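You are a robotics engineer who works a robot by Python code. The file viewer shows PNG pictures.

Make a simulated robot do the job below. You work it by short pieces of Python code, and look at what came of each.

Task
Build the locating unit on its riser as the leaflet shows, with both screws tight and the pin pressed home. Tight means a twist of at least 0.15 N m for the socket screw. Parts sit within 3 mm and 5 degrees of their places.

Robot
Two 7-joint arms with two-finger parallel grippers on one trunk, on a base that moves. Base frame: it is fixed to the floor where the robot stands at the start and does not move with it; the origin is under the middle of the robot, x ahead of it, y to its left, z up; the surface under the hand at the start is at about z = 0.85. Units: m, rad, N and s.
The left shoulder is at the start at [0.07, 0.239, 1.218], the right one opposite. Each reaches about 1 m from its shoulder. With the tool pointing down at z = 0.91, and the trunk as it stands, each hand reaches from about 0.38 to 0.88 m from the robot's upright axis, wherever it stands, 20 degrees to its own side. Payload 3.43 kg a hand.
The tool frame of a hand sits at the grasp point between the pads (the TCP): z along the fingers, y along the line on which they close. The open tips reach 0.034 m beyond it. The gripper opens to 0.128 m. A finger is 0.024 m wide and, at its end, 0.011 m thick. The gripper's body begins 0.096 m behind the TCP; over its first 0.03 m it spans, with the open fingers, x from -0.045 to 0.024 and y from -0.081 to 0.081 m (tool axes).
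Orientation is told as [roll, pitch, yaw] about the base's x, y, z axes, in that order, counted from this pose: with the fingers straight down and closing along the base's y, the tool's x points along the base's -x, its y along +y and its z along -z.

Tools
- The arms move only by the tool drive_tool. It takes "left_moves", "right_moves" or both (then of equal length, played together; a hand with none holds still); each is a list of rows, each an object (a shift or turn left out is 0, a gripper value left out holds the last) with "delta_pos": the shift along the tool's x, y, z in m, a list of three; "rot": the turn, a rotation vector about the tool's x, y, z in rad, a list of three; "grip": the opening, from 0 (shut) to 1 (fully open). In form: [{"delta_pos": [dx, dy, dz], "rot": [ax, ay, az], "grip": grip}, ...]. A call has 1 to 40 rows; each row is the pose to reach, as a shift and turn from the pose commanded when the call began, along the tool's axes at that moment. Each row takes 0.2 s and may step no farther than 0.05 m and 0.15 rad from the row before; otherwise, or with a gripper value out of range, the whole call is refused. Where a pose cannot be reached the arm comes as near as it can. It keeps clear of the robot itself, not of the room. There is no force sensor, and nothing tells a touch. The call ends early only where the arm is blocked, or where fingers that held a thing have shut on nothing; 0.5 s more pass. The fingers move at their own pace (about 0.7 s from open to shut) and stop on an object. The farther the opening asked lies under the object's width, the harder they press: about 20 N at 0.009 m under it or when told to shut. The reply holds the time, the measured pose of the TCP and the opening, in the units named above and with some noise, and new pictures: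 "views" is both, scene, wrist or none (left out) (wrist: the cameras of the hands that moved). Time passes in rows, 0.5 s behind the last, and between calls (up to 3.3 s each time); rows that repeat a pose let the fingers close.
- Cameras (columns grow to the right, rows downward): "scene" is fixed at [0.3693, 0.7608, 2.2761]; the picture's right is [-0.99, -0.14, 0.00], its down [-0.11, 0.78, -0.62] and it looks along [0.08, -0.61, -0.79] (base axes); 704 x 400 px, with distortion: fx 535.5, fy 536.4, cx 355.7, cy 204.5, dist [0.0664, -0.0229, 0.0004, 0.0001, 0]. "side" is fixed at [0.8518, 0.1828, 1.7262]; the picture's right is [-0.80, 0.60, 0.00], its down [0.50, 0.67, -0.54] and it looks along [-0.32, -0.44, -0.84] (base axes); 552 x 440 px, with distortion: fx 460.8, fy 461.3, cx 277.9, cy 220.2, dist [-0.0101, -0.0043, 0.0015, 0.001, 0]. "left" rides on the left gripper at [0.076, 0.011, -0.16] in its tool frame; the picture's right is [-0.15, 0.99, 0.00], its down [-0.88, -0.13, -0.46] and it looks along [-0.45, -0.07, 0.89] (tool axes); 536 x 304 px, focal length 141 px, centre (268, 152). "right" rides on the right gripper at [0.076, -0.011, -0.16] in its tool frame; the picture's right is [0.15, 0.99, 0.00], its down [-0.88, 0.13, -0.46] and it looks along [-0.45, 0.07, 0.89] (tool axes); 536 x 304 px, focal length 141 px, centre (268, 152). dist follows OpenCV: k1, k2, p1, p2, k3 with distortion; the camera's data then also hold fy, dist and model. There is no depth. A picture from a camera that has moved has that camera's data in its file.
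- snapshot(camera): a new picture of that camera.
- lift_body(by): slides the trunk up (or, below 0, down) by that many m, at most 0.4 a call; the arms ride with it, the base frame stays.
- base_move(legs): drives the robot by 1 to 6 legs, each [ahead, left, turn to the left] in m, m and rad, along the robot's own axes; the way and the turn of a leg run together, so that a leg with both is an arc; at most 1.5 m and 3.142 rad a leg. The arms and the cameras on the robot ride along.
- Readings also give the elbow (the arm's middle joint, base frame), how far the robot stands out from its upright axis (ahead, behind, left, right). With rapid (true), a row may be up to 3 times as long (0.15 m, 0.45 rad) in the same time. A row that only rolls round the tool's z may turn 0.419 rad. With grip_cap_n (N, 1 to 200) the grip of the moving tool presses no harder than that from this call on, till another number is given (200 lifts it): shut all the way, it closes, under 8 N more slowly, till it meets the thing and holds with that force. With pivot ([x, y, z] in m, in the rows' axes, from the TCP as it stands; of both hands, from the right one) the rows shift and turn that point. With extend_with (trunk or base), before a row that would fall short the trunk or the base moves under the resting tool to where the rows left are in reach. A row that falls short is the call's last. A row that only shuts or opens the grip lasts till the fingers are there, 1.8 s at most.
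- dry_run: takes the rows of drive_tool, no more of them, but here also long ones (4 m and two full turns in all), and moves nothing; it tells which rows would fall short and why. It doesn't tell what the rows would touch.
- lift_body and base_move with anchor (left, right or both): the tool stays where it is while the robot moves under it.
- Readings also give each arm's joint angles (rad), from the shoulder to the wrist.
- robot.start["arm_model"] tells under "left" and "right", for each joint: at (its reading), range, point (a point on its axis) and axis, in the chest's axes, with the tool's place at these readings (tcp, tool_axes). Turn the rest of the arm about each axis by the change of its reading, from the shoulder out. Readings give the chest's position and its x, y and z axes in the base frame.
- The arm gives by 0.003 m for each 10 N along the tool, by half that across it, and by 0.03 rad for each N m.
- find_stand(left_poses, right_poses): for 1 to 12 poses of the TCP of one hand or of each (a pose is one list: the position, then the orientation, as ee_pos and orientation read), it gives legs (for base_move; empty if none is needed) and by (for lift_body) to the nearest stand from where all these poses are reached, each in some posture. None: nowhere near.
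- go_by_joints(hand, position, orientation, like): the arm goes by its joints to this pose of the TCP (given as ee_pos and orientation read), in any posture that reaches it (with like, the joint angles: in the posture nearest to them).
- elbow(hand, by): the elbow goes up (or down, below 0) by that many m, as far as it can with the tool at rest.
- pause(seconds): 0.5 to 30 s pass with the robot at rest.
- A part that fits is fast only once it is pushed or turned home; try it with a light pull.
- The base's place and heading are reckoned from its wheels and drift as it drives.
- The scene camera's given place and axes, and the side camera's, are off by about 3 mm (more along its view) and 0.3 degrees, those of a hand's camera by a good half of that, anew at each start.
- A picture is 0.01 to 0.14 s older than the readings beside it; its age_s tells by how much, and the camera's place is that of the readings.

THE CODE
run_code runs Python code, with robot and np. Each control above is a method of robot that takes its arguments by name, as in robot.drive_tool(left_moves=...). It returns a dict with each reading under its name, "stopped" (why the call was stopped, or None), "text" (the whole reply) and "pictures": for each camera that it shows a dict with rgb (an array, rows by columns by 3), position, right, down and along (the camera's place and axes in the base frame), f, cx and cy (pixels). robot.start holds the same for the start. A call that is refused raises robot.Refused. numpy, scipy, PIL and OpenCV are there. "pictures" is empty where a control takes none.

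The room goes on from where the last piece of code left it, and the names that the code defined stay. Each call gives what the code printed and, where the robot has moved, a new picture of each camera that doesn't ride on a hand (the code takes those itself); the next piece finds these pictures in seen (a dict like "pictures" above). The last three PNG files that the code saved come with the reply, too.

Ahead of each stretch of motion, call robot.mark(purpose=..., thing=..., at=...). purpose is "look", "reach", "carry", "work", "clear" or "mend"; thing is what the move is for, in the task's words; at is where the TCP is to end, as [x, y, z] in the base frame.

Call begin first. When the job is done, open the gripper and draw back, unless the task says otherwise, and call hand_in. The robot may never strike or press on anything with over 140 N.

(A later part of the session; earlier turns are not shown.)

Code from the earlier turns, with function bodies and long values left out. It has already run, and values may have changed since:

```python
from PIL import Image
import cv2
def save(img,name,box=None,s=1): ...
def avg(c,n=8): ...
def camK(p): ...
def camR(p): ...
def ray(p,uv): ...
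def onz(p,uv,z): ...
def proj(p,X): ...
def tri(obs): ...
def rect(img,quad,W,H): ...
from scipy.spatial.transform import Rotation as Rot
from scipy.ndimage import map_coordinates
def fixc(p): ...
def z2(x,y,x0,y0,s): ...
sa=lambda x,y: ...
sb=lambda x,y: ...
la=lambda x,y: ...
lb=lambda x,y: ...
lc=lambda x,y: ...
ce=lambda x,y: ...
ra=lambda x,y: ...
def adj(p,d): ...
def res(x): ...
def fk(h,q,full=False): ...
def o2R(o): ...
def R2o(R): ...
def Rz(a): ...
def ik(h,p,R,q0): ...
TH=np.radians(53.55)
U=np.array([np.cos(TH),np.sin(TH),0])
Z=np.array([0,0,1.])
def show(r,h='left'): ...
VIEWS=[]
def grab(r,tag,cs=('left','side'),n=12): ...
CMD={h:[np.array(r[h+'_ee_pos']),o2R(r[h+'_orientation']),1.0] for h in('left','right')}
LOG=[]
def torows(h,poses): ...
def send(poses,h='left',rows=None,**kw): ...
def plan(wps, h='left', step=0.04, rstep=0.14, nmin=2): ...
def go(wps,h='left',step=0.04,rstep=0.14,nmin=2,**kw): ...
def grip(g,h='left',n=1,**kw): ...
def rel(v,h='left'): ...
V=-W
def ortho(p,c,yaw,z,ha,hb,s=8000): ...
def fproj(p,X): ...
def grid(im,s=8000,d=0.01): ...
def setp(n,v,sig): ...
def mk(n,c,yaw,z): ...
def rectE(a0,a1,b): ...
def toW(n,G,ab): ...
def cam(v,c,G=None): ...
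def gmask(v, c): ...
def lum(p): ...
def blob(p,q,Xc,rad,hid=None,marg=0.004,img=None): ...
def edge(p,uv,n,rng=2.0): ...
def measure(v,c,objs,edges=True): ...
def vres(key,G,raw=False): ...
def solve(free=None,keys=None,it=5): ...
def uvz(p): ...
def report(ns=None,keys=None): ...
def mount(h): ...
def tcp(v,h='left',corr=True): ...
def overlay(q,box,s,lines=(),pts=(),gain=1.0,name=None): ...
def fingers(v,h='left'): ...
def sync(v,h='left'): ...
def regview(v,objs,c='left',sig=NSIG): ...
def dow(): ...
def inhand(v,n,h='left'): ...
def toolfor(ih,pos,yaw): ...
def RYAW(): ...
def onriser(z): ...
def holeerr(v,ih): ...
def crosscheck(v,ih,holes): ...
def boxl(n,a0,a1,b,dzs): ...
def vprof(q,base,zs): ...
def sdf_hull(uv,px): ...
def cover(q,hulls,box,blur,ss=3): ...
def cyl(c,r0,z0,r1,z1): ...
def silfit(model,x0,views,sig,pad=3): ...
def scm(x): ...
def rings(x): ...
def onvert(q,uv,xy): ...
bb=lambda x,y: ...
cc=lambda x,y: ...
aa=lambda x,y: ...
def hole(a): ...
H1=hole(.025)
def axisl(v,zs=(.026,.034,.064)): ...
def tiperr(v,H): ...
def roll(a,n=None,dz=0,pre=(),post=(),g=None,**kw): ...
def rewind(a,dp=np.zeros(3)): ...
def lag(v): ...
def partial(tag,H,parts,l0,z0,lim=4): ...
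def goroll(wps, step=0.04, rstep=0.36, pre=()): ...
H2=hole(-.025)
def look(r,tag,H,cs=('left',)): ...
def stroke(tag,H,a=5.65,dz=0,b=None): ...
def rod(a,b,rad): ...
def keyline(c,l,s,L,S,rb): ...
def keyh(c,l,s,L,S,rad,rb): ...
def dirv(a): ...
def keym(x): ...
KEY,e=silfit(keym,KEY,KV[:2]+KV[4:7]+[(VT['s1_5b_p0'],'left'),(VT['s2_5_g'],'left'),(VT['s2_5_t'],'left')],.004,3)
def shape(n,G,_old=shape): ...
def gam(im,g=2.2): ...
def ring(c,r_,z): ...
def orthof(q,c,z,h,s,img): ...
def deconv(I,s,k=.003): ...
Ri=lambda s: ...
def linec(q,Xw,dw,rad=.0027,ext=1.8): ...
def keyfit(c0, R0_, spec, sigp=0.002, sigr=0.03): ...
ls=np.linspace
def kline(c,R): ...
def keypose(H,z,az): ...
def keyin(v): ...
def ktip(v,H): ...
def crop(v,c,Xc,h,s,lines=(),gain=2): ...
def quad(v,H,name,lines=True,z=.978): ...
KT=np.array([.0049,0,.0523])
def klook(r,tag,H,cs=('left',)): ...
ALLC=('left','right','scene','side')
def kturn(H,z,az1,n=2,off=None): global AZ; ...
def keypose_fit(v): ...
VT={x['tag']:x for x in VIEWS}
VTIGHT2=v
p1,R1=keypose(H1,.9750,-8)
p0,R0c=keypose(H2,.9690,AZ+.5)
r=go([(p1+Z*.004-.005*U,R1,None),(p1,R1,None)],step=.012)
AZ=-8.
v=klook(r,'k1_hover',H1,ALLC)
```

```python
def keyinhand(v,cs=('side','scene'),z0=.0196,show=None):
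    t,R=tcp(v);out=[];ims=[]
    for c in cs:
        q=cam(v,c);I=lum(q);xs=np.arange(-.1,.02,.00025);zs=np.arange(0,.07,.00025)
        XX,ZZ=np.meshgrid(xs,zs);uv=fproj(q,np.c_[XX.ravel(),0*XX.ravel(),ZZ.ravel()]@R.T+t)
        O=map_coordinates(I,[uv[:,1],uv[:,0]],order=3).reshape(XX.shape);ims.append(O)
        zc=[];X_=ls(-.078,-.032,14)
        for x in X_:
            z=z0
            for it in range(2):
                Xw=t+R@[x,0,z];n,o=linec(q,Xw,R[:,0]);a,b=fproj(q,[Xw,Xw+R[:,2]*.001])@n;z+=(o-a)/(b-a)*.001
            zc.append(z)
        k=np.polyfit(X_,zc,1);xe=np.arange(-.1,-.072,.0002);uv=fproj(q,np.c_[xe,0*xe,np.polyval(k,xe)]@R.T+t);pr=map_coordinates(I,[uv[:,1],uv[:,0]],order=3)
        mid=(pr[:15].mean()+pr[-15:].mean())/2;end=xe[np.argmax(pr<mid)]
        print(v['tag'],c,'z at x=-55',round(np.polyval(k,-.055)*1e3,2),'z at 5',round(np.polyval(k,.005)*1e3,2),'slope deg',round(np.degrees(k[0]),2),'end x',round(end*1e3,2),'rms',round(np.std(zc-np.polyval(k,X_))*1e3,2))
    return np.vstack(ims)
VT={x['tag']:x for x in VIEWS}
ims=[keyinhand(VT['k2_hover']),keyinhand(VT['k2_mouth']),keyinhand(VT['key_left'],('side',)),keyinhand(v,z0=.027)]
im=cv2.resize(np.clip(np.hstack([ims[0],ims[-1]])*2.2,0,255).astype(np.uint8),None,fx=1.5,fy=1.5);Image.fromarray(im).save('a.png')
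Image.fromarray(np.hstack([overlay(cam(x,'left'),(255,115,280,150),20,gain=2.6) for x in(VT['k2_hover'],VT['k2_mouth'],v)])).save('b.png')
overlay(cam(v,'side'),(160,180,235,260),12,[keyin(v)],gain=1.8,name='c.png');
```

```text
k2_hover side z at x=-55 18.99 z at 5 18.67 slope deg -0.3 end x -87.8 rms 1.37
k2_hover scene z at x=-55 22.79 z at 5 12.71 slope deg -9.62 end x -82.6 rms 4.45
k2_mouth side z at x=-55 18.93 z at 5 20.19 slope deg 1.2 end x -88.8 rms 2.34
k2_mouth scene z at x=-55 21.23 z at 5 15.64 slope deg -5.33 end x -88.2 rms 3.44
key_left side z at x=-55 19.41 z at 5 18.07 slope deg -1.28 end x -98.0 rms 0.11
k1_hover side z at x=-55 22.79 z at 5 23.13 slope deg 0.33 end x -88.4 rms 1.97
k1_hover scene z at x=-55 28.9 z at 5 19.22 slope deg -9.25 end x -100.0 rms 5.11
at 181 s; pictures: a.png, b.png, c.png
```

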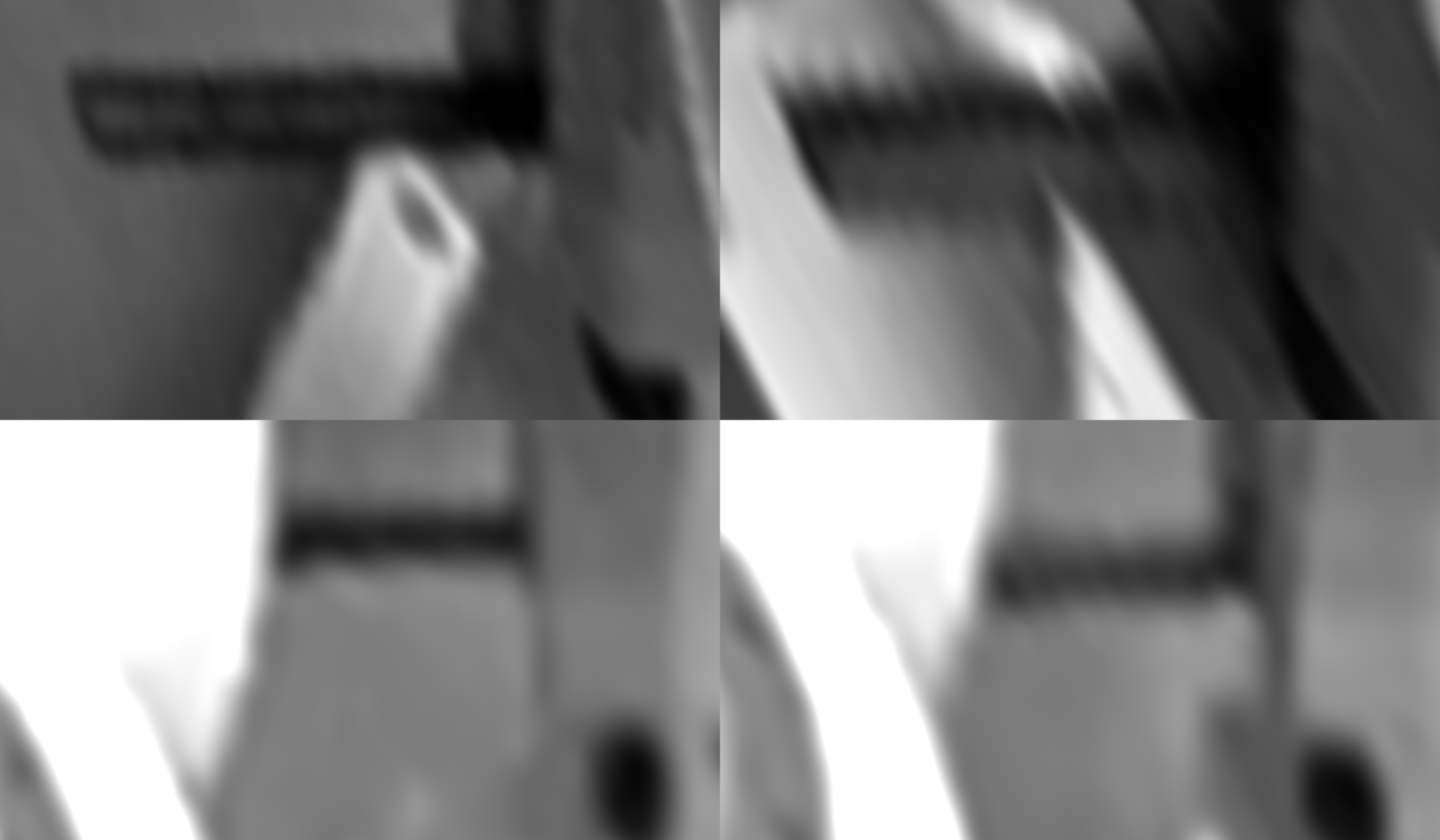

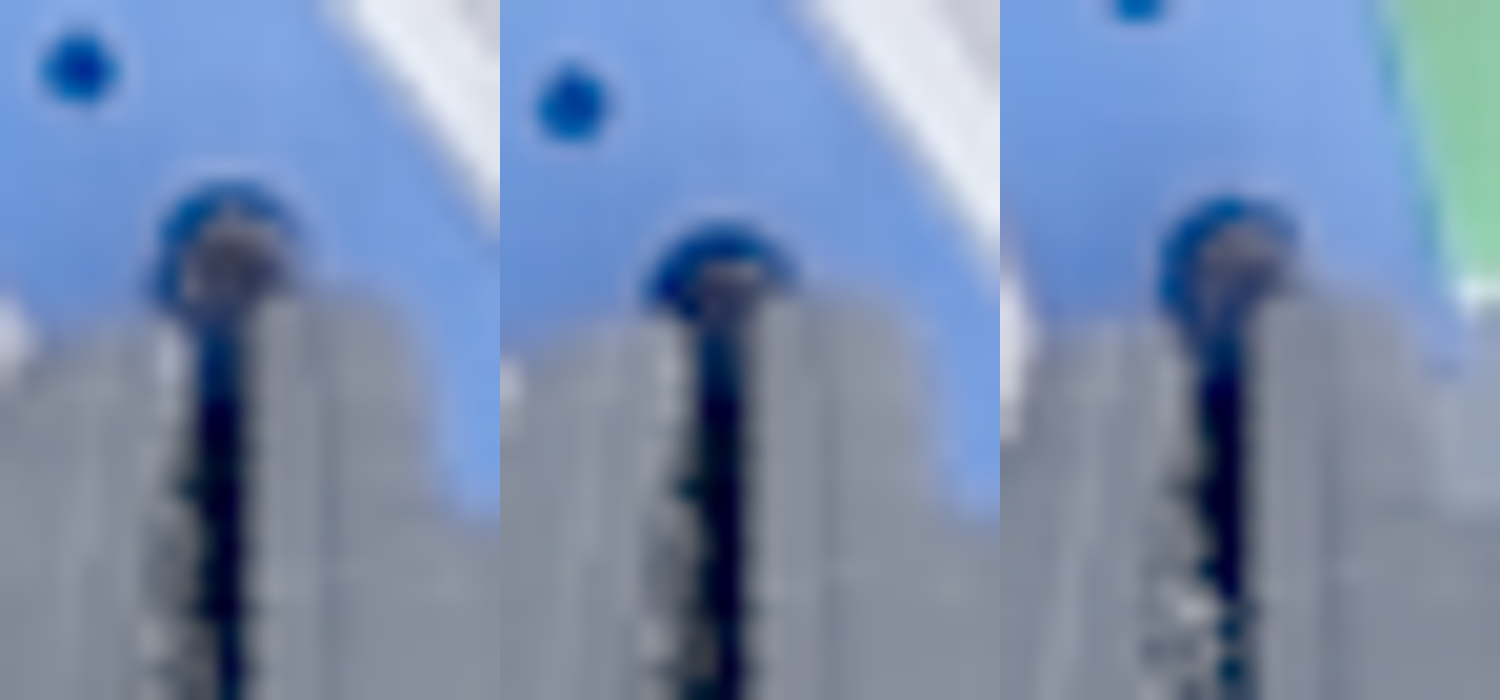

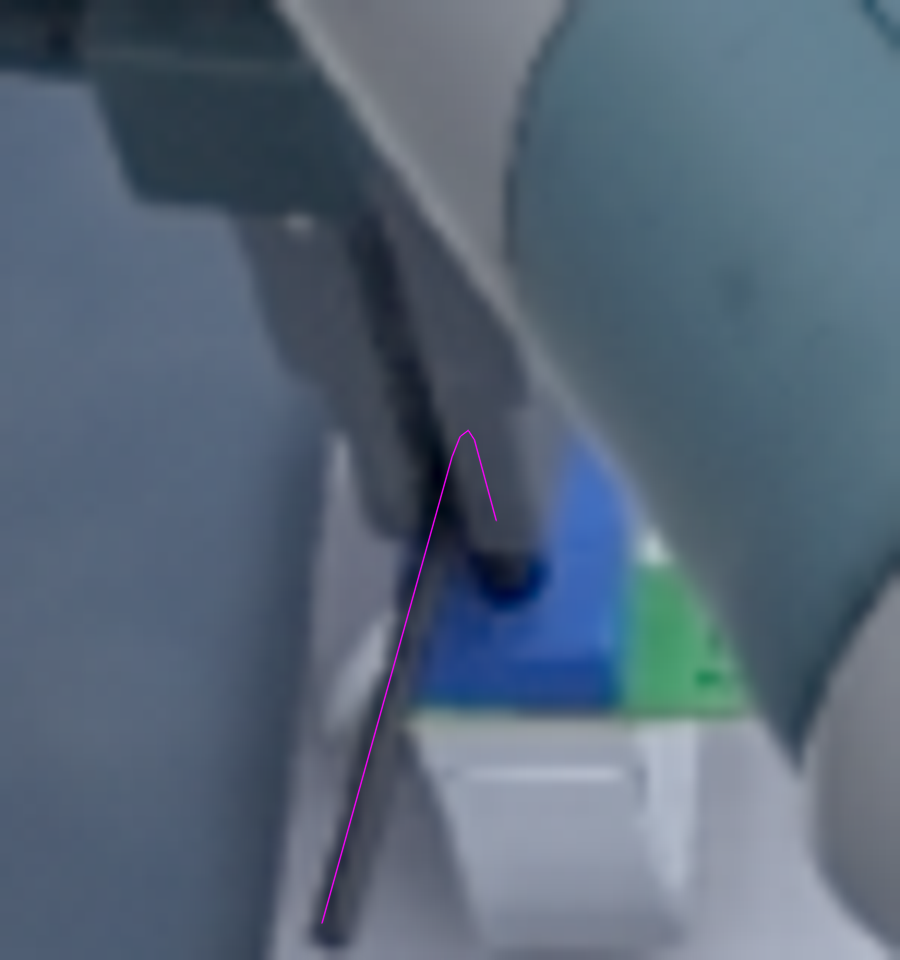

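```python
KT=np.array([.0052,0,.0582]);sync(v)
p,R=keypose(H1,.9712,AZ)
r=go([(p,R,None)],step=.003)
v=klook(r,'k1_mouth',H1);sync(v)
p,R=keypose(H1,.9678,AZ)
r=go([(p+Z*.0025,R,None),(p,R,None)],step=.002)
v=klook(r,'k1_in',H1,ALLC);quad(v,H1,'a.png')
```

```text
sync [-0.15 -0.69  3.96] [  2.2   6.2 -10.4]
t 181.7 stop None pos [0.6868, -0.2829, 1.0293] err(u,w,z)mm [ 1.8 -0.5 -0.1] rot mrad [ 3.6 -4.9 -0. ] grip 0.0055 q7 -0.709
   tip [  0.15   0.21 971.38] cmd tip [  0.    0.  971.2] az -8.02 lag [ 3.2 -3.8 -0.3] w 0.0055
sync [-0.14  0.28  0.2 ] [ 3.2 -3.8 -0.3]
t 182.3 stop None pos [0.6859, -0.2844, 1.0267] err(u,w,z)mm [ 0.1 -0.3  0.7] rot mrad [ 2.2 -6.3 -0. ] grip 0.0055 q7 -0.707
   tip [ -0.4   -0.17 969.33] cmd tip [  0.    0.  967.8] az -7.96 lag [ 2.3 -5.9  0.7] w 0.0055
at 182 s; pictures: scene, side, a.png
```

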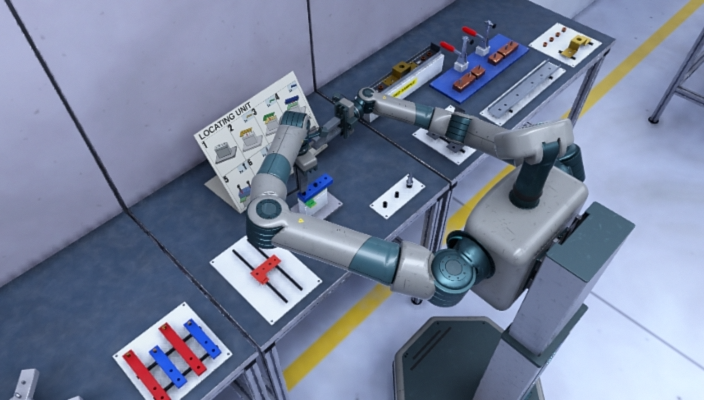

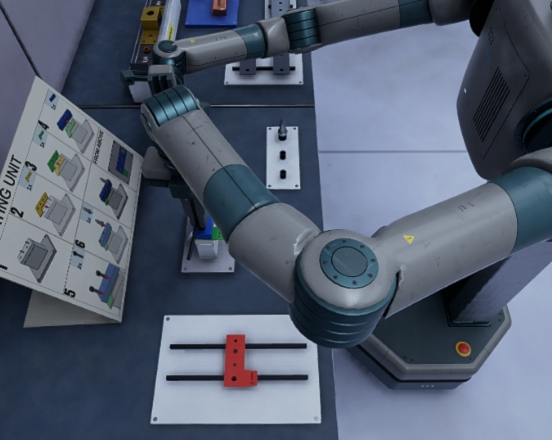

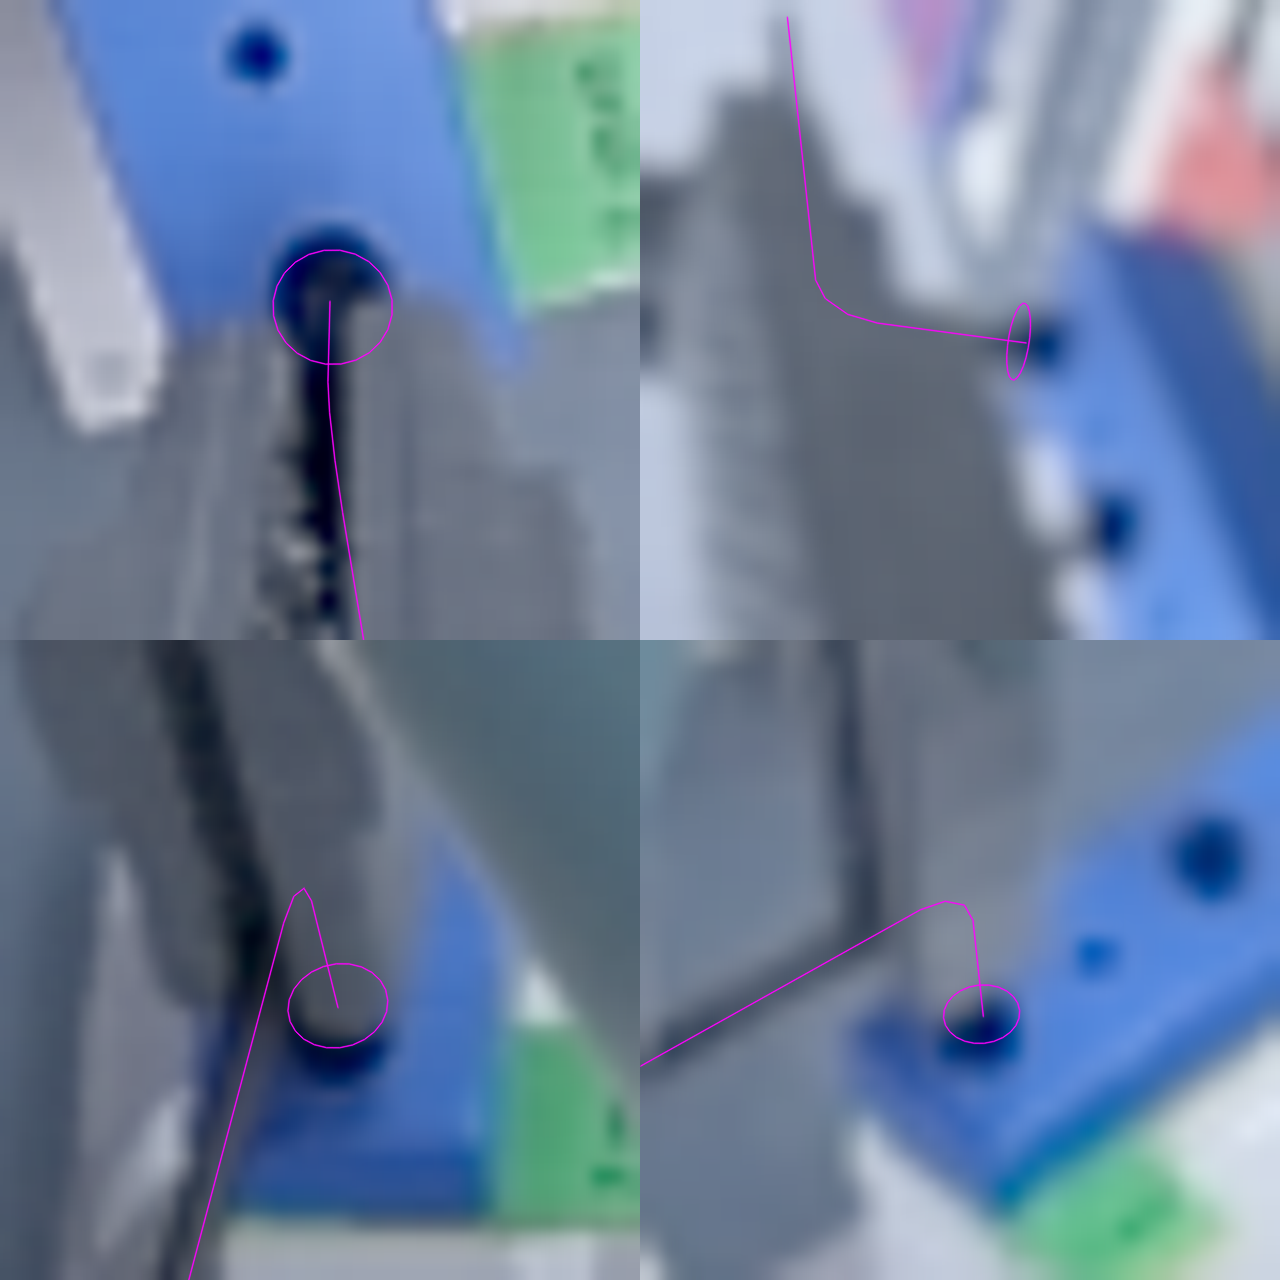

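```python
robot.mark(purpose='work',thing='first screw',at=p.tolist())
OFF=.0003*U+.0001*V
for i in range(7):
    r=kturn(H1,.9672,AZ-8,2);v=klook(r,'k1_s%d'%i,H1)
    if v['e'][2]<.9682 or r['left_grip_width']>.0060 or v['lag'][2]>11:break
v=klook(r,'k1_s',H1,ALLC);quad(v,H1,'a.png')
```

```text
t 183.2 stop None pos [0.6857, -0.2848, 1.0278] err(u,w,z)mm [-0.5 -0.8  2.4] rot mrad [-3.6 -0.2  3.6] grip 0.0055 q7 -0.845
   tip [ -0.46  -0.17 969.7 ] cmd tip [  0.3   0.1 967.2] az -15.76 lag [-3.4 -2.4  4.1] w 0.0055
t 184.2 stop None pos [0.687, -0.2849, 1.0258] err(u,w,z)mm [ 0.4 -0.4  0.4] rot mrad [0.4 1.4 4.3] grip 0.0055 q7 -0.988
   tip [ -0.29  -0.04 968.59] cmd tip [  0.3   0.1 967.2] az -23.72 lag [-0.4 -0.2  4.9] w 0.0055
t 185.0 stop None pos [0.6875, -0.2864, 1.0248] err(u,w,z)mm [-0.1  0.3 -0.6] rot mrad [-4.5  0.4  4.9] grip 0.0055 q7 -1.127
   tip [ -0.4    0.16 966.84] cmd tip [  0.3   0.1 967.2] az -31.68 lag [-5.2  0.7  5.5] w 0.0055
   tip [ -0.4    0.16 966.84] cmd tip [  0.3   0.1 967.2] az -31.68 lag [-5.2  0.7  5.5] w 0.0055
at 185 s; pictures: scene, side, a.png
```

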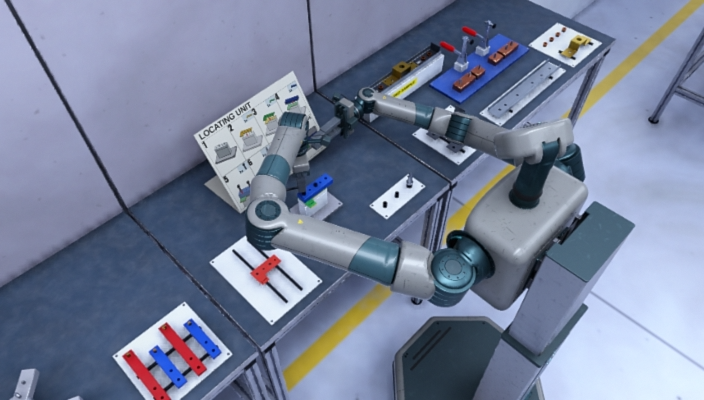

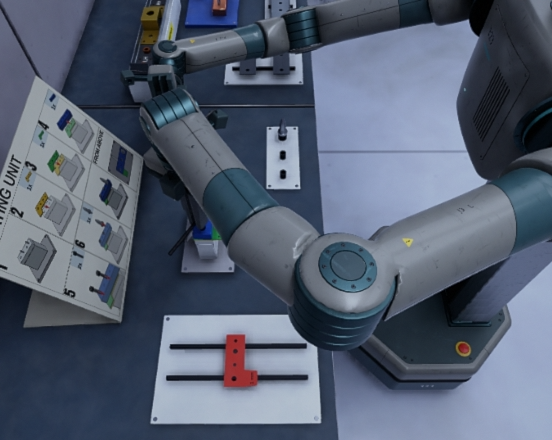

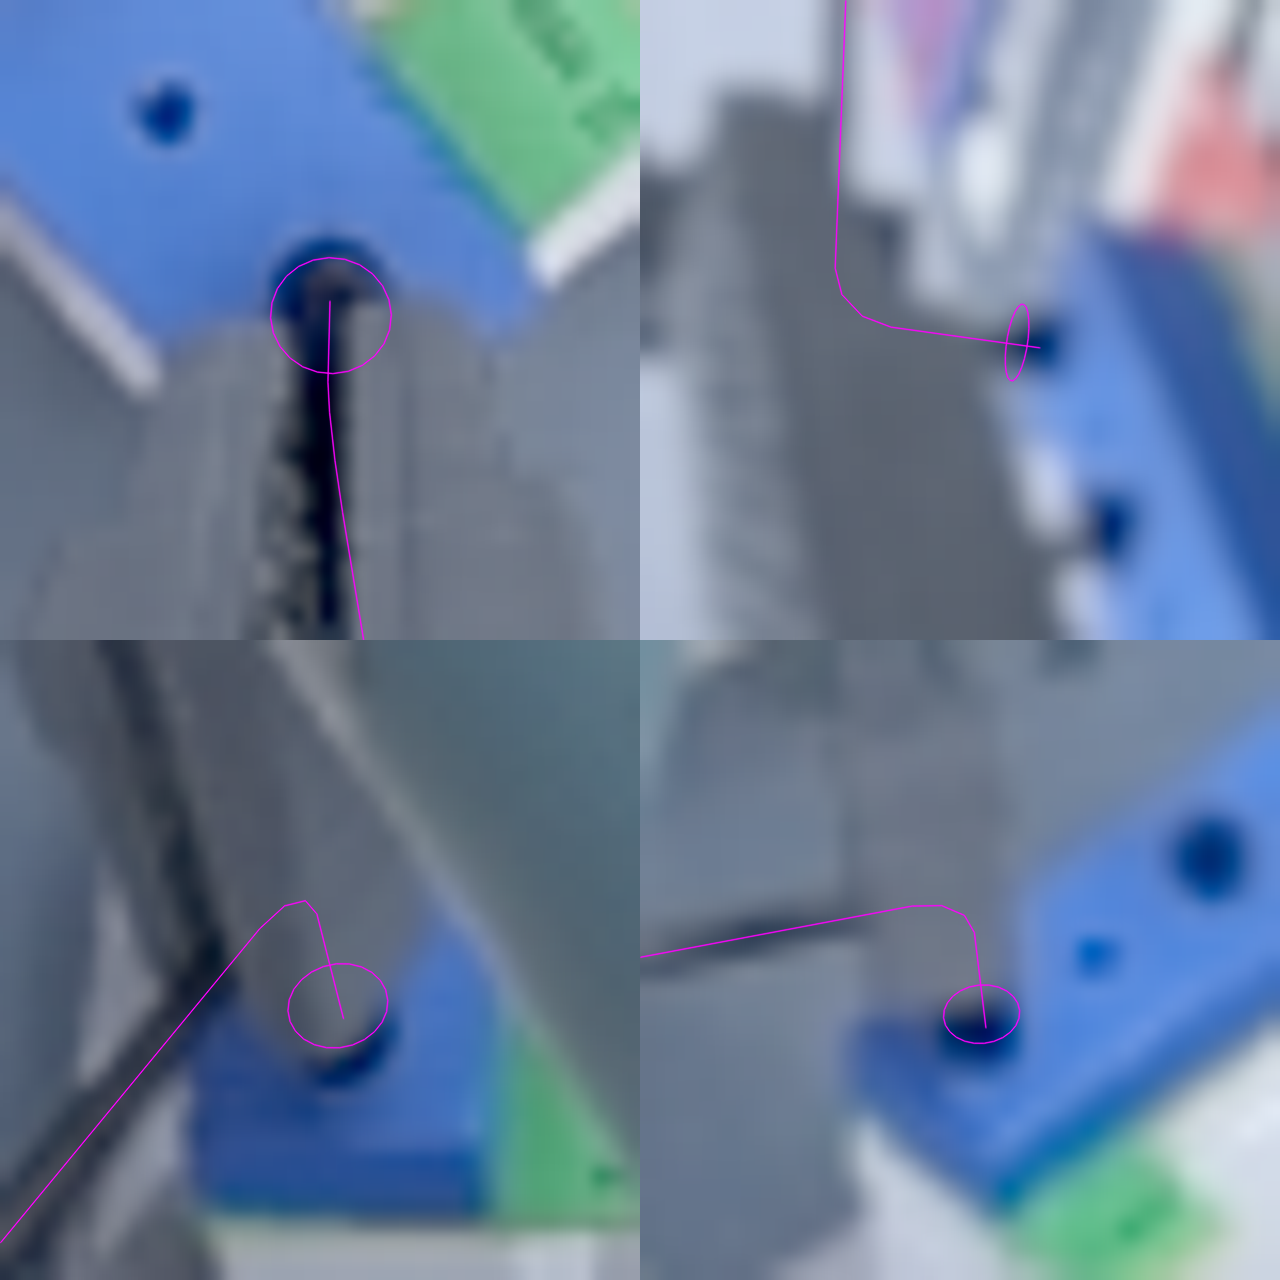

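```python
import inspect
print(AZ,OFF,CMD['left'][0],CMD['left'][2],CMD['right'][0],CMD['right'][2])
print(uvz(H1),uvz(H2))
print([x['tag'] for x in VIEWS])
```

```text
-32.0 [0.0001 0.0003 0.    ] [ 0.6874 -0.2861  1.0254] 0.0 [ 0.6569 -0.4514  1.055 ] 0.171875
[ 173.51 -720.25    0.  ] [ 123.85 -719.88    0.  ]
['stand', 'above_yellow', 'grip_yellow', 'yel_in', 'yel_hover', 'yel_down', 'yel_rel', 'above_green', 'grip_green', 'grn_hover', 'grn_hover2', 'grn_down', 'grn_rel', 'above_blk', 'grip_blk', 'blk_hover', 'blk_down', 'blk_press', 'blk_press2', 'blk_rel', 'above_s1', 'at_s1', 'grip_s1', 's1_hover', 's1_mouth', 's1_in', 's1_t1', 's1_w1', 's1_g2', 's1_t2', 's1_3_g', 's1_3_t', 's1_4_g', 's1_4_t', 's1_5_g', 's1_5_p0', 's1_5b_p0', 's1_5b_p1', 's1_push', 's1_pushturn', 's1_pull', 's1_pull2', 's1_rel', 'above_s2', 'grip_s2', 's2_hover', 's2_mouth', 's2_in', 's2_t1', 's2_2_g', 's2_2_t', 's2_3_g', 's2_3_t', 's2_4_g', 's2_4_t', 's2_5_g', 's2_5_t', 'wait', 'r_high', 'above_key', 'at_key', 'grip_key', 'key_up', 'key_offer', 'key_around', 'key_both', 'key_left', 'k2_hover', 'k2_mouth', 'k2_in', 'k2_s0', 'k2_s1', 'k2_s2', 'k2_s', 'k2_tight', 'k2_relax', 'k2_out', 'k1_hover', 'k1_mouth', 'k1_in', 'k1_s0', 'k1_s1', 'k1_s2', 'k1_s']
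at 185 s; pictures: none, as the robot has not moved
```

```python
VT={x['tag']:x for x in VIEWS}
for t in ['k2_hover', 'k2_mouth', 'k2_in', 'k2_s0', 'k2_s1', 'k2_s2', 'k2_s', 'k2_tight', 'k2_relax', 'k2_out', 'k1_hover', 'k1_mouth', 'k1_in', 'k1_s0', 'k1_s1', 'k1_s2', 'k1_s']:
    v=VT[t]; print(t, np.round(v.get('e',0),4), np.round(v.get('lag',0),4), list(v.keys()) if t=='k1_s' else '')
for h,c,r in LOG[-24:]:
    e=np.array(r[h+'_ee_pos'])-c[0];er=Rot.from_matrix(o2R(r[h+'_orientation'])@c[1].T).as_rotvec()
    print(r['clock'],h,'az',round(np.degrees(R2o(c[1])[2]-TH),1),'tipz',round((c[0]+c[1]@KT)[2],4),np.round(e*1e3,1),np.round(er*1e3,1),r[h+'_grip_width'])
quad(VT['k1_s'],H1,'q.png')
```

```text
k2_hover 0 [ 5.4185 -4.2412 -0.6208] 
k2_mouth [-0.0004  0.0003  0.9707] [-3.3697 -0.2061  2.0853] 
k2_in [ 0.0003 -0.0004  0.9697] [-2.0837 -2.8087  2.489 ] 
k2_s0 [ 0.0004 -0.0002  0.9693] [-3.0205 -5.3499 13.1063] 
k2_s1 [ 0.0007 -0.0002  0.969 ] [-1.1023 -4.0365 12.1724] 
k2_s2 [ 0.0006 -0.0007  0.9685] [ 0.2318 -2.2239 15.4831] 
k2_s [ 0.0006 -0.0007  0.9685] [ 0.2305 -2.2273 15.4875] 
k2_tight [ 0.0007 -0.0019  0.9683] [ 1.1222 -1.3266 10.1609] 
k2_relax [ 0.0003 -0.0009  0.9689] [-2.55   -1.9896 -2.8836] 
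k2_out [ 0.0002 -0.0004  0.9748] [-3.9401 -0.8792  6.1801] 
k1_hover [ 0.0001 -0.0004  0.979 ] [  2.1863   6.1518 -10.3908] 
k1_mouth [-0.0001  0.0002  0.9714] [ 3.1715 -3.841  -0.2763] 
k1_in [-0.0001 -0.0004  0.9693] [ 2.2929 -5.8826  0.7209] 
k1_s0 [-0.0001 -0.0005  0.9697] [-3.4483 -2.4187  4.1474] 
k1_s1 [-0.0001 -0.0003  0.9686] [-0.4172 -0.218   4.8882] 
k1_s2 [-0.0004 -0.0002  0.9668] [-5.2185  0.7114  5.5088] 
k1_s [-0.0004 -0.0002  0.9668] [-5.2194  0.7147  5.5075] ['r', 'tag', 'left', 'right', 'scene', 'side', 'lag', 'e']
145.8 left az -85.0 tipz 1.0525 [-0.5 -0.7  0.5] [ 0.9  8.2 -2.2] 0.0277
155.5 right az -202.1 tipz 0.8482 [-0.2 -0.2 -0.4] [-0.5 -0.1  0.1] 0.0228
156.7 right az -202.0 tipz 0.8243 [ 0.6 -0.  -0.1] [ 1.4 -0.3 -2.8] 0.0228
157.4 right az -202.0 tipz 0.8252 [ 0.9 -0.5 -1. ] [1.2 1.9 6.2] 0.006
158.8 right az -201.5 tipz 0.8644 [ 0.   0.7 -0.3] [ 0.3 -3.8 -1.6] 0.006
162.6 right az 95.0 tipz 1.055 [ 0.1 -1.9 -0.7] [-1.4 -2.7 -8.4] 0.006
165.2 left az -85.5 tipz 1.0135 [-0.6 -0.5  0.4] [-0.3  0.7 -2.5] 0.0277
166.3 left az -85.5 tipz 1.0138 [ 0.  1. -0.] [ 2.7  0.6 -0.9] 0.0053
168.1 right az 95.0 tipz 1.055 [-1.6 -0.8 -0.6] [-1.4 -2.7 -8.4] 0.0219
171.3 left az -30.0 tipz 0.971 [0.4 0.3 0.4] [-1.1  1.8 -1.4] 0.0053
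172.2 left az -28.9 tipz 0.9648 [0.2 1.1 1.1] [-0.2  0.8  1.4] 0.0053
172.9 left az -29.0 tipz 0.9609 [0.4 1.1 3.8] [-0.9 -0.4  3.5] 0.0053
173.9 left az -38.0 tipz 0.9611 [0.5 1.  3.2] [-4.7 -5.5 12.6] 0.0054
174.9 left az -47.0 tipz 0.9611 [ 2. -0.  2.] [-0.6 -3.1  9.7] 0.0058
175.9 left az -56.0 tipz 0.9611 [ 0.9 -0.9  2.6] [-1.1 -2.  16.8] 0.0068
176.9 left az -59.0 tipz 0.9611 [ 0.1 -1.5  2.3] [ 3.  -0.3 11.1] 0.0072
177.6 left az -51.0 tipz 0.9621 [ 0.9 -0.9  1.8] [-2.9 -3.1 -4.5] 0.0056
178.7 left az -50.1 tipz 0.9689 [-0.4  0.4  0.8] [ 0.9  0.7 -2.4] 0.0058
181.1 left az -8.6 tipz 0.9731 [0.7 0.1 0.2] [-1.5  1.6  0.4] 0.0055
181.7 left az -8.0 tipz 0.9714 [ 1.   1.7 -0.3] [ 0.4 -1.1  0.3] 0.0055
182.3 left az -8.0 tipz 0.9678 [-0.2  0.2  0.7] [ 2.2 -6.3 -0. ] 0.0055
183.2 left az -16.0 tipz 0.9672 [-1.   0.1  2.4] [-3.6 -0.2  3.6] 0.0055
184.2 left az -24.0 tipz 0.9672 [-0.1  0.6  0.4] [0.4 1.4 4.3] 0.0055
185.0 left az -32.0 tipz 0.9672 [ 0.1 -0.3 -0.6] [-4.5  0.4  4.9] 0.0055
at 185 s; pictures: q.png
```

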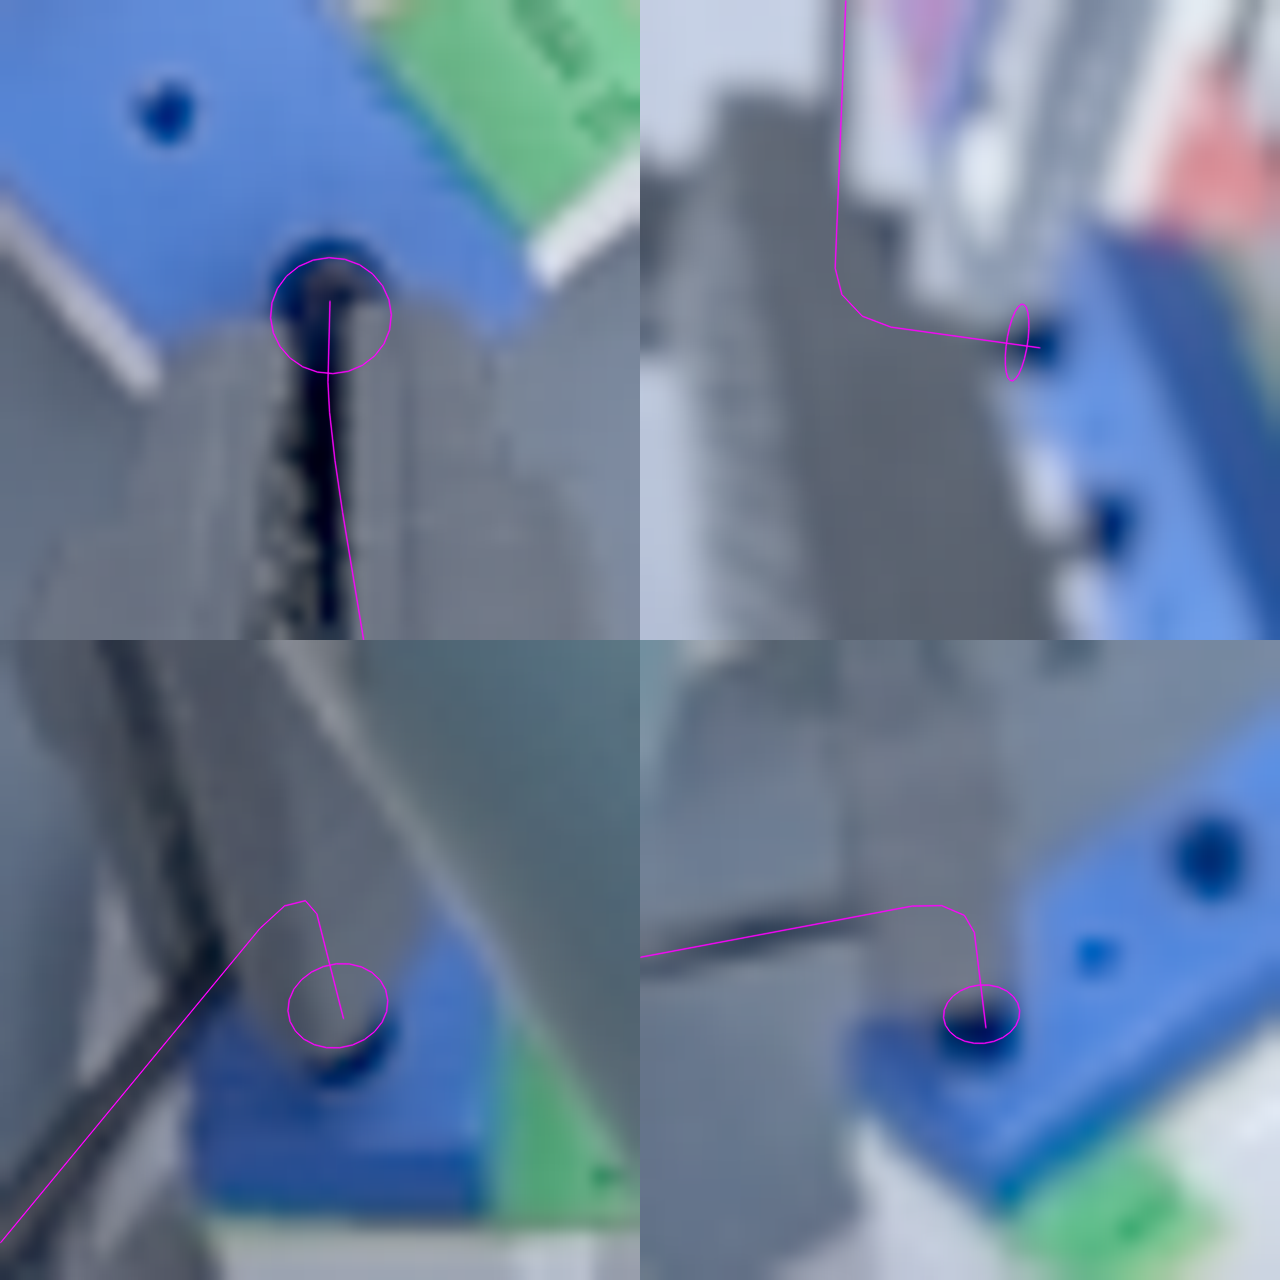

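```python
robot.mark(purpose='work',thing='first screw',at=[float(x) for x in keypose(H1+OFF,.9663,-62)[0]])
for i in range(4):
    r=kturn(H1,.9663,AZ-9,2);v=klook(r,f'k1_t{i}',H1)
    if r['stopped'] or r['left_grip_width']>=.0062 or v['lag'][2]>12 or v['e'][2]>.9685: break
v=klook(r,'k1_ta',H1,ALLC);quad(v,H1,'q.png')
```

```text
t 185.8 stop None pos [0.6877, -0.287, 1.0246] err(u,w,z)mm [-0.   0.1  0.1] rot mrad [-3.7 -1.9 10. ] grip 0.0056 q7 -1.279
   tip [ -0.13   0.07 966.11] cmd tip [  0.3   0.1 966.3] az -40.5 lag [-1.8 -1.6  8.7] w 0.0056
t 186.8 stop None pos [0.6879, -0.2867, 1.0245] err(u,w,z)mm [ 0.9 -0.5  0. ] rot mrad [-1.9 -1.1 11. ] grip 0.0057 q7 -1.433
   tip [  0.33   0.34 966.59] cmd tip [  0.3   0.1 966.3] az -49.2 lag [-3.  -1.6 13.9] w 0.0057
   tip [  0.33   0.35 966.63] cmd tip [  0.3   0.1 966.3] az -49.2 lag [-3.1 -1.6 13.9] w 0.0057
at 187 s; pictures: scene, side, q.png
```

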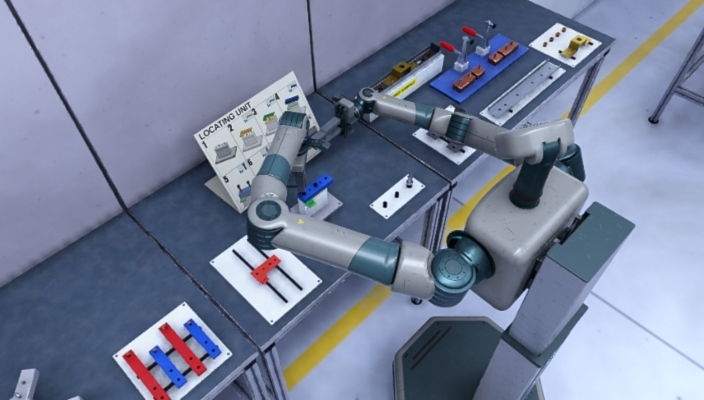

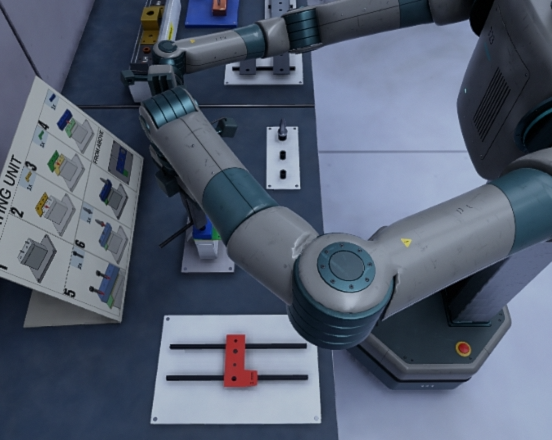

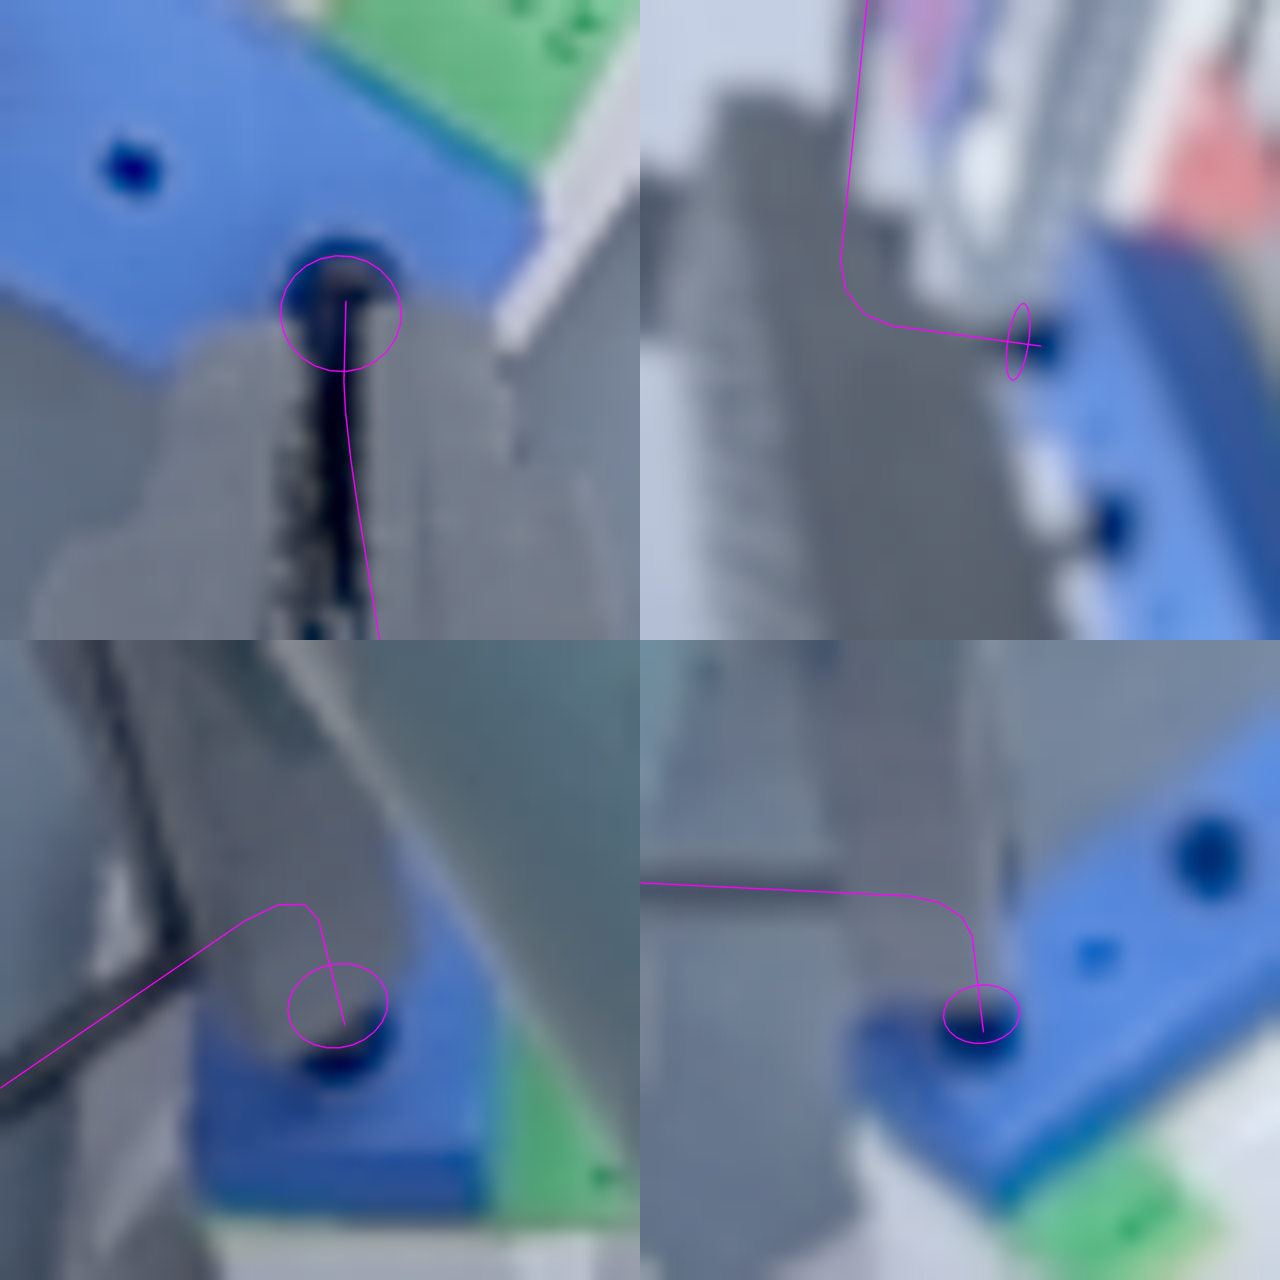

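```python
for i in range(3):
    r=kturn(H1,.9663,AZ-7,2);v=klook(r,f'k1_u{i}',H1)
    if r['stopped'] or r['left_grip_width']>=.0064 or v['e'][2]>.9685: break
v=klook(r,'k1_ua',H1,ALLC);quad(v,H1,'q.png')
```

```text
t 187.6 stop None pos [0.688, -0.2868, 1.0245] err(u,w,z)mm [ 1.4 -0.7  0. ] rot mrad [-1.1 -0.9 11.2] grip 0.0069 q7 -1.557
   tip [  0.72   0.9  966.05] cmd tip [  0.3   0.1 966.3] az -56.24 lag [ 0.2 -1.1 13.2] w 0.0069
   tip [  0.72   0.9  966.05] cmd tip [  0.3   0.1 966.3] az -56.24 lag [ 0.2 -1.1 13.2] w 0.0069
at 188 s; pictures: scene, side, q.png
```

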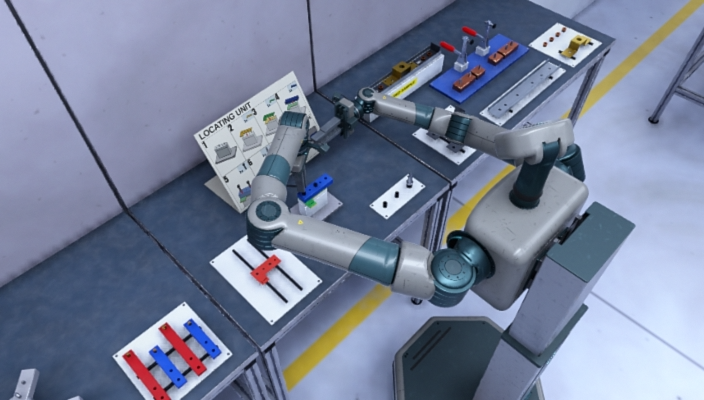

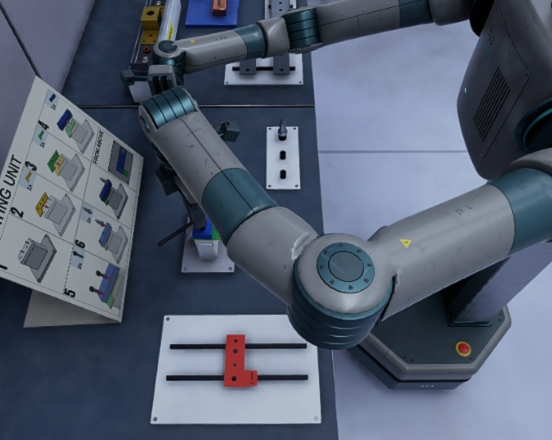

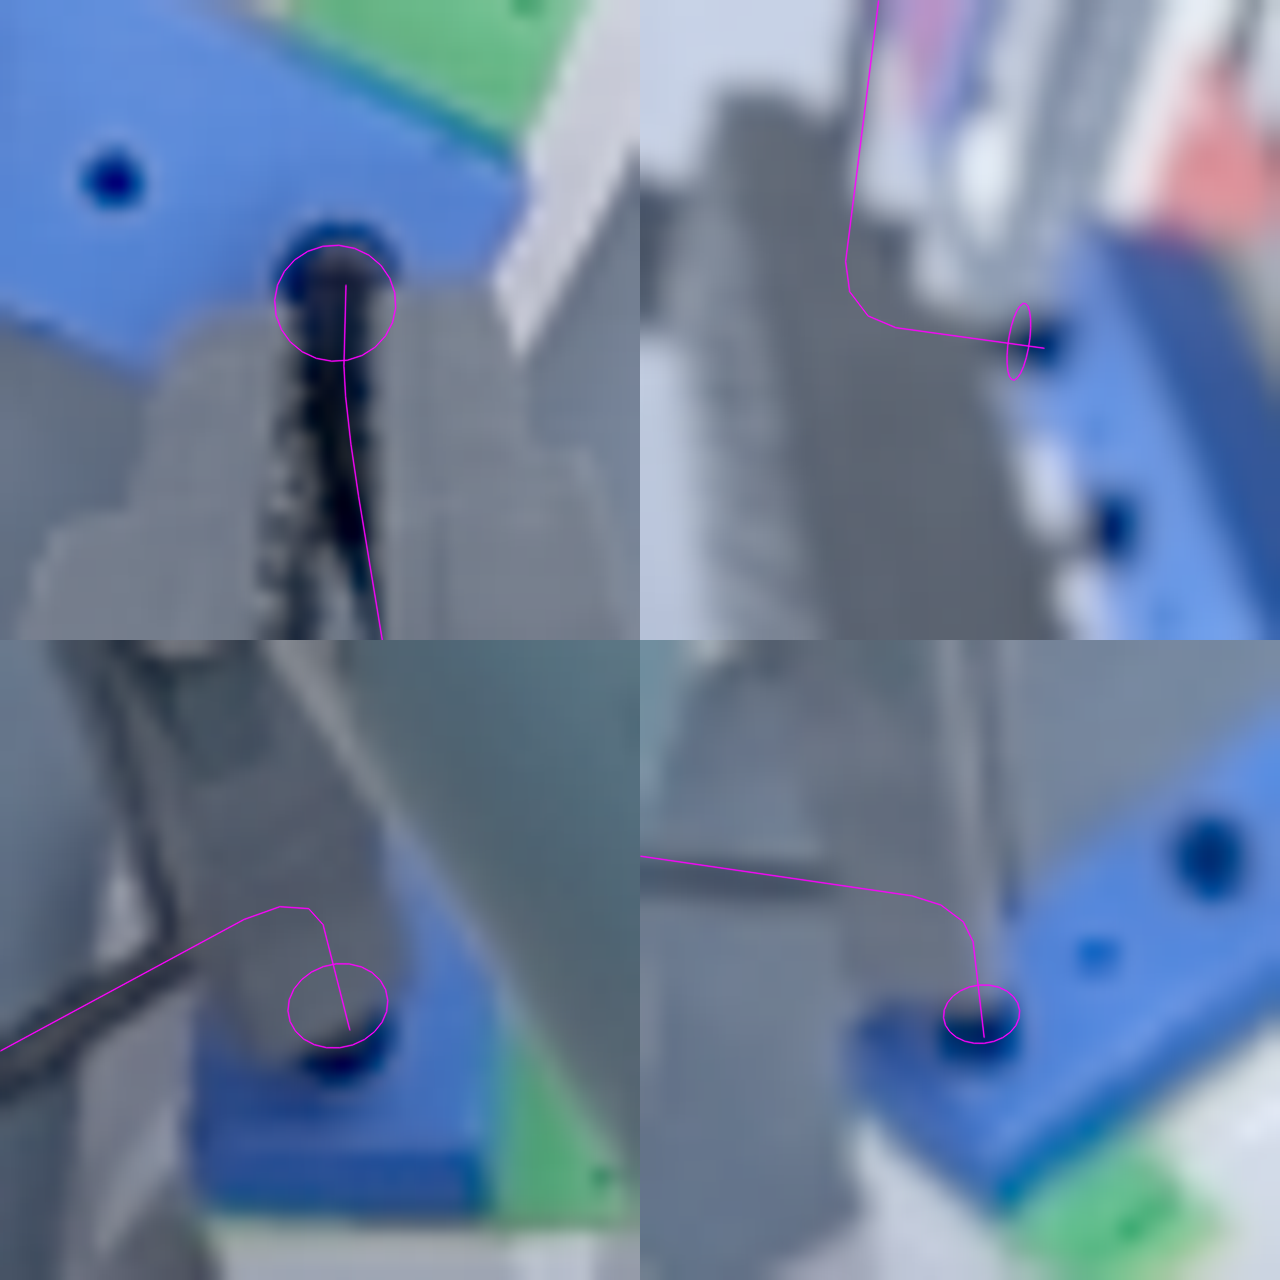

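```python
from scipy.ndimage import map_coordinates
VT={x['tag']:x for x in VIEWS}
def keyaz(v,H,c,dz=0,ss=np.linspace(.04,.085,19)):
    q=cam(v,c);g=np.asarray(q['rgb'],float).mean(2);t,R=tcp(v)
    zc=(t+R@(KT-[0,0,KEY[5]]))[2]+dz;a0=np.degrees(R2o(R)[2]-TH)
    A=np.arange(a0-14,a0+22,.25);val=[]
    for a in A:
        d=np.array([np.cos(TH+np.radians(a)),np.sin(TH+np.radians(a)),0])
        uv=fproj(q,H+Z*zc+ss[:,None]*d);val.append(map_coordinates(g,[uv[:,1],uv[:,0]],order=1).mean())
    val=np.array(val);w=np.clip((val.min()+min(val[0],val[-1]))/2-val,0,None)
    return round(a0,1),round(float((A*w).sum()/max(w.sum(),1e-9)),1),round(val.min()),round(val[0]),round(val[-1])
for t,H,dz in [('k2_hover',H2,.0059),('k2_in',H2,.0059),('k2_s',H2,.0059),('k2_tight',H2,.0059),('k2_relax',H2,.0059),('k2_out',H2,0),('k1_s',H1,0),('k1_ta',H1,0),('k1_ua',H1,0)]:
    v=VT[t]
    print(t,[(c,keyaz(v,H,c,dz)) for c in ('scene','side') if c in v],v['r']['left_grip_width'])
```

```text
k2_hover [('scene', (np.float64(-30.0), 0.0, 70, 100, 70)), ('side', (np.float64(-30.0), -30.6, 18, 50, 61))] 0.0053
k2_in [('scene', (np.float64(-28.9), 0.0, 67, 102, 67)), ('side', (np.float64(-28.9), -29.5, 17, 49, 52))] 0.0053
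k2_s [('scene', (np.float64(-55.1), 0.0, 62, 62, 101)), ('side', (np.float64(-55.1), -50.0, 15, 54, 48))] 0.0068
k2_tight [('scene', (np.float64(-58.4), 0.0, 60, 60, 101)), ('side', (np.float64(-58.4), -52.9, 10, 54, 48))] 0.0072
k2_relax [('scene', (np.float64(-51.2), 0.0, 68, 68, 98)), ('side', (np.float64(-51.2), -49.7, 15, 54, 49))] 0.0056
k2_out [('scene', (np.float64(-50.1), 0.0, 69, 69, 92)), ('side', (np.float64(-50.1), -50.0, 15, 54, 49))] 0.0058
k1_s [('scene', (np.float64(-31.7), 0.0, 91, 119, 91)), ('side', (np.float64(-31.7), -30.9, 18, 46, 50))] 0.0055
k1_ta [('scene', (np.float64(-49.2), 0.0, 88, 88, 124)), ('side', (np.float64(-49.2), -46.9, 17, 50, 38))] 0.0057
k1_ua [('scene', (np.float64(-56.2), 0.0, 77, 77, 125)), ('side', (np.float64(-56.2), -50.5, 19, 50, 39))] 0.0069
at 188 s; pictures: none, as the robot has not moved
```

```python
r=kturn(H1,.9663,-60,1);v=klook(r,'k1_tight',H1,ALLC);print(keyaz(v,H1,'side'))
r=kturn(H1,.9665,-48,2);v=klook(r,'k1_relax',H1,ALLC);print(keyaz(v,H1,'side'));quad(v,H1,'q.png')
```

```text
t 188.1 stop None pos [0.6878, -0.2866, 1.0245] err(u,w,z)mm [ 1.7 -1.1  0. ] rot mrad [-0.9  1.1 13.6] grip 0.0076 q7 -1.604
   tip [  0.79   1.11 966.11] cmd tip [  0.3   0.1 966.3] az -59.05 lag [-1.4 -0.3 16.5] w 0.0076
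(np.float64(-59.1), -50.4, 17, 50, 40)
t 189.0 stop None pos [0.6876, -0.2869, 1.0244] err(u,w,z)mm [ 0.4 -0.5 -0.3] rot mrad [-1.3  2.9  1.1] grip 0.0057 q7 -1.414
   tip [ -0.41   0.26 966.2 ] cmd tip [  0.3   0.1 966.5] az -48.08 lag [-1.   2.8 -1.4] w 0.0057
(np.float64(-48.1), -48.0, 17, 50, 38)
at 189 s; pictures: scene, side, q.png
```

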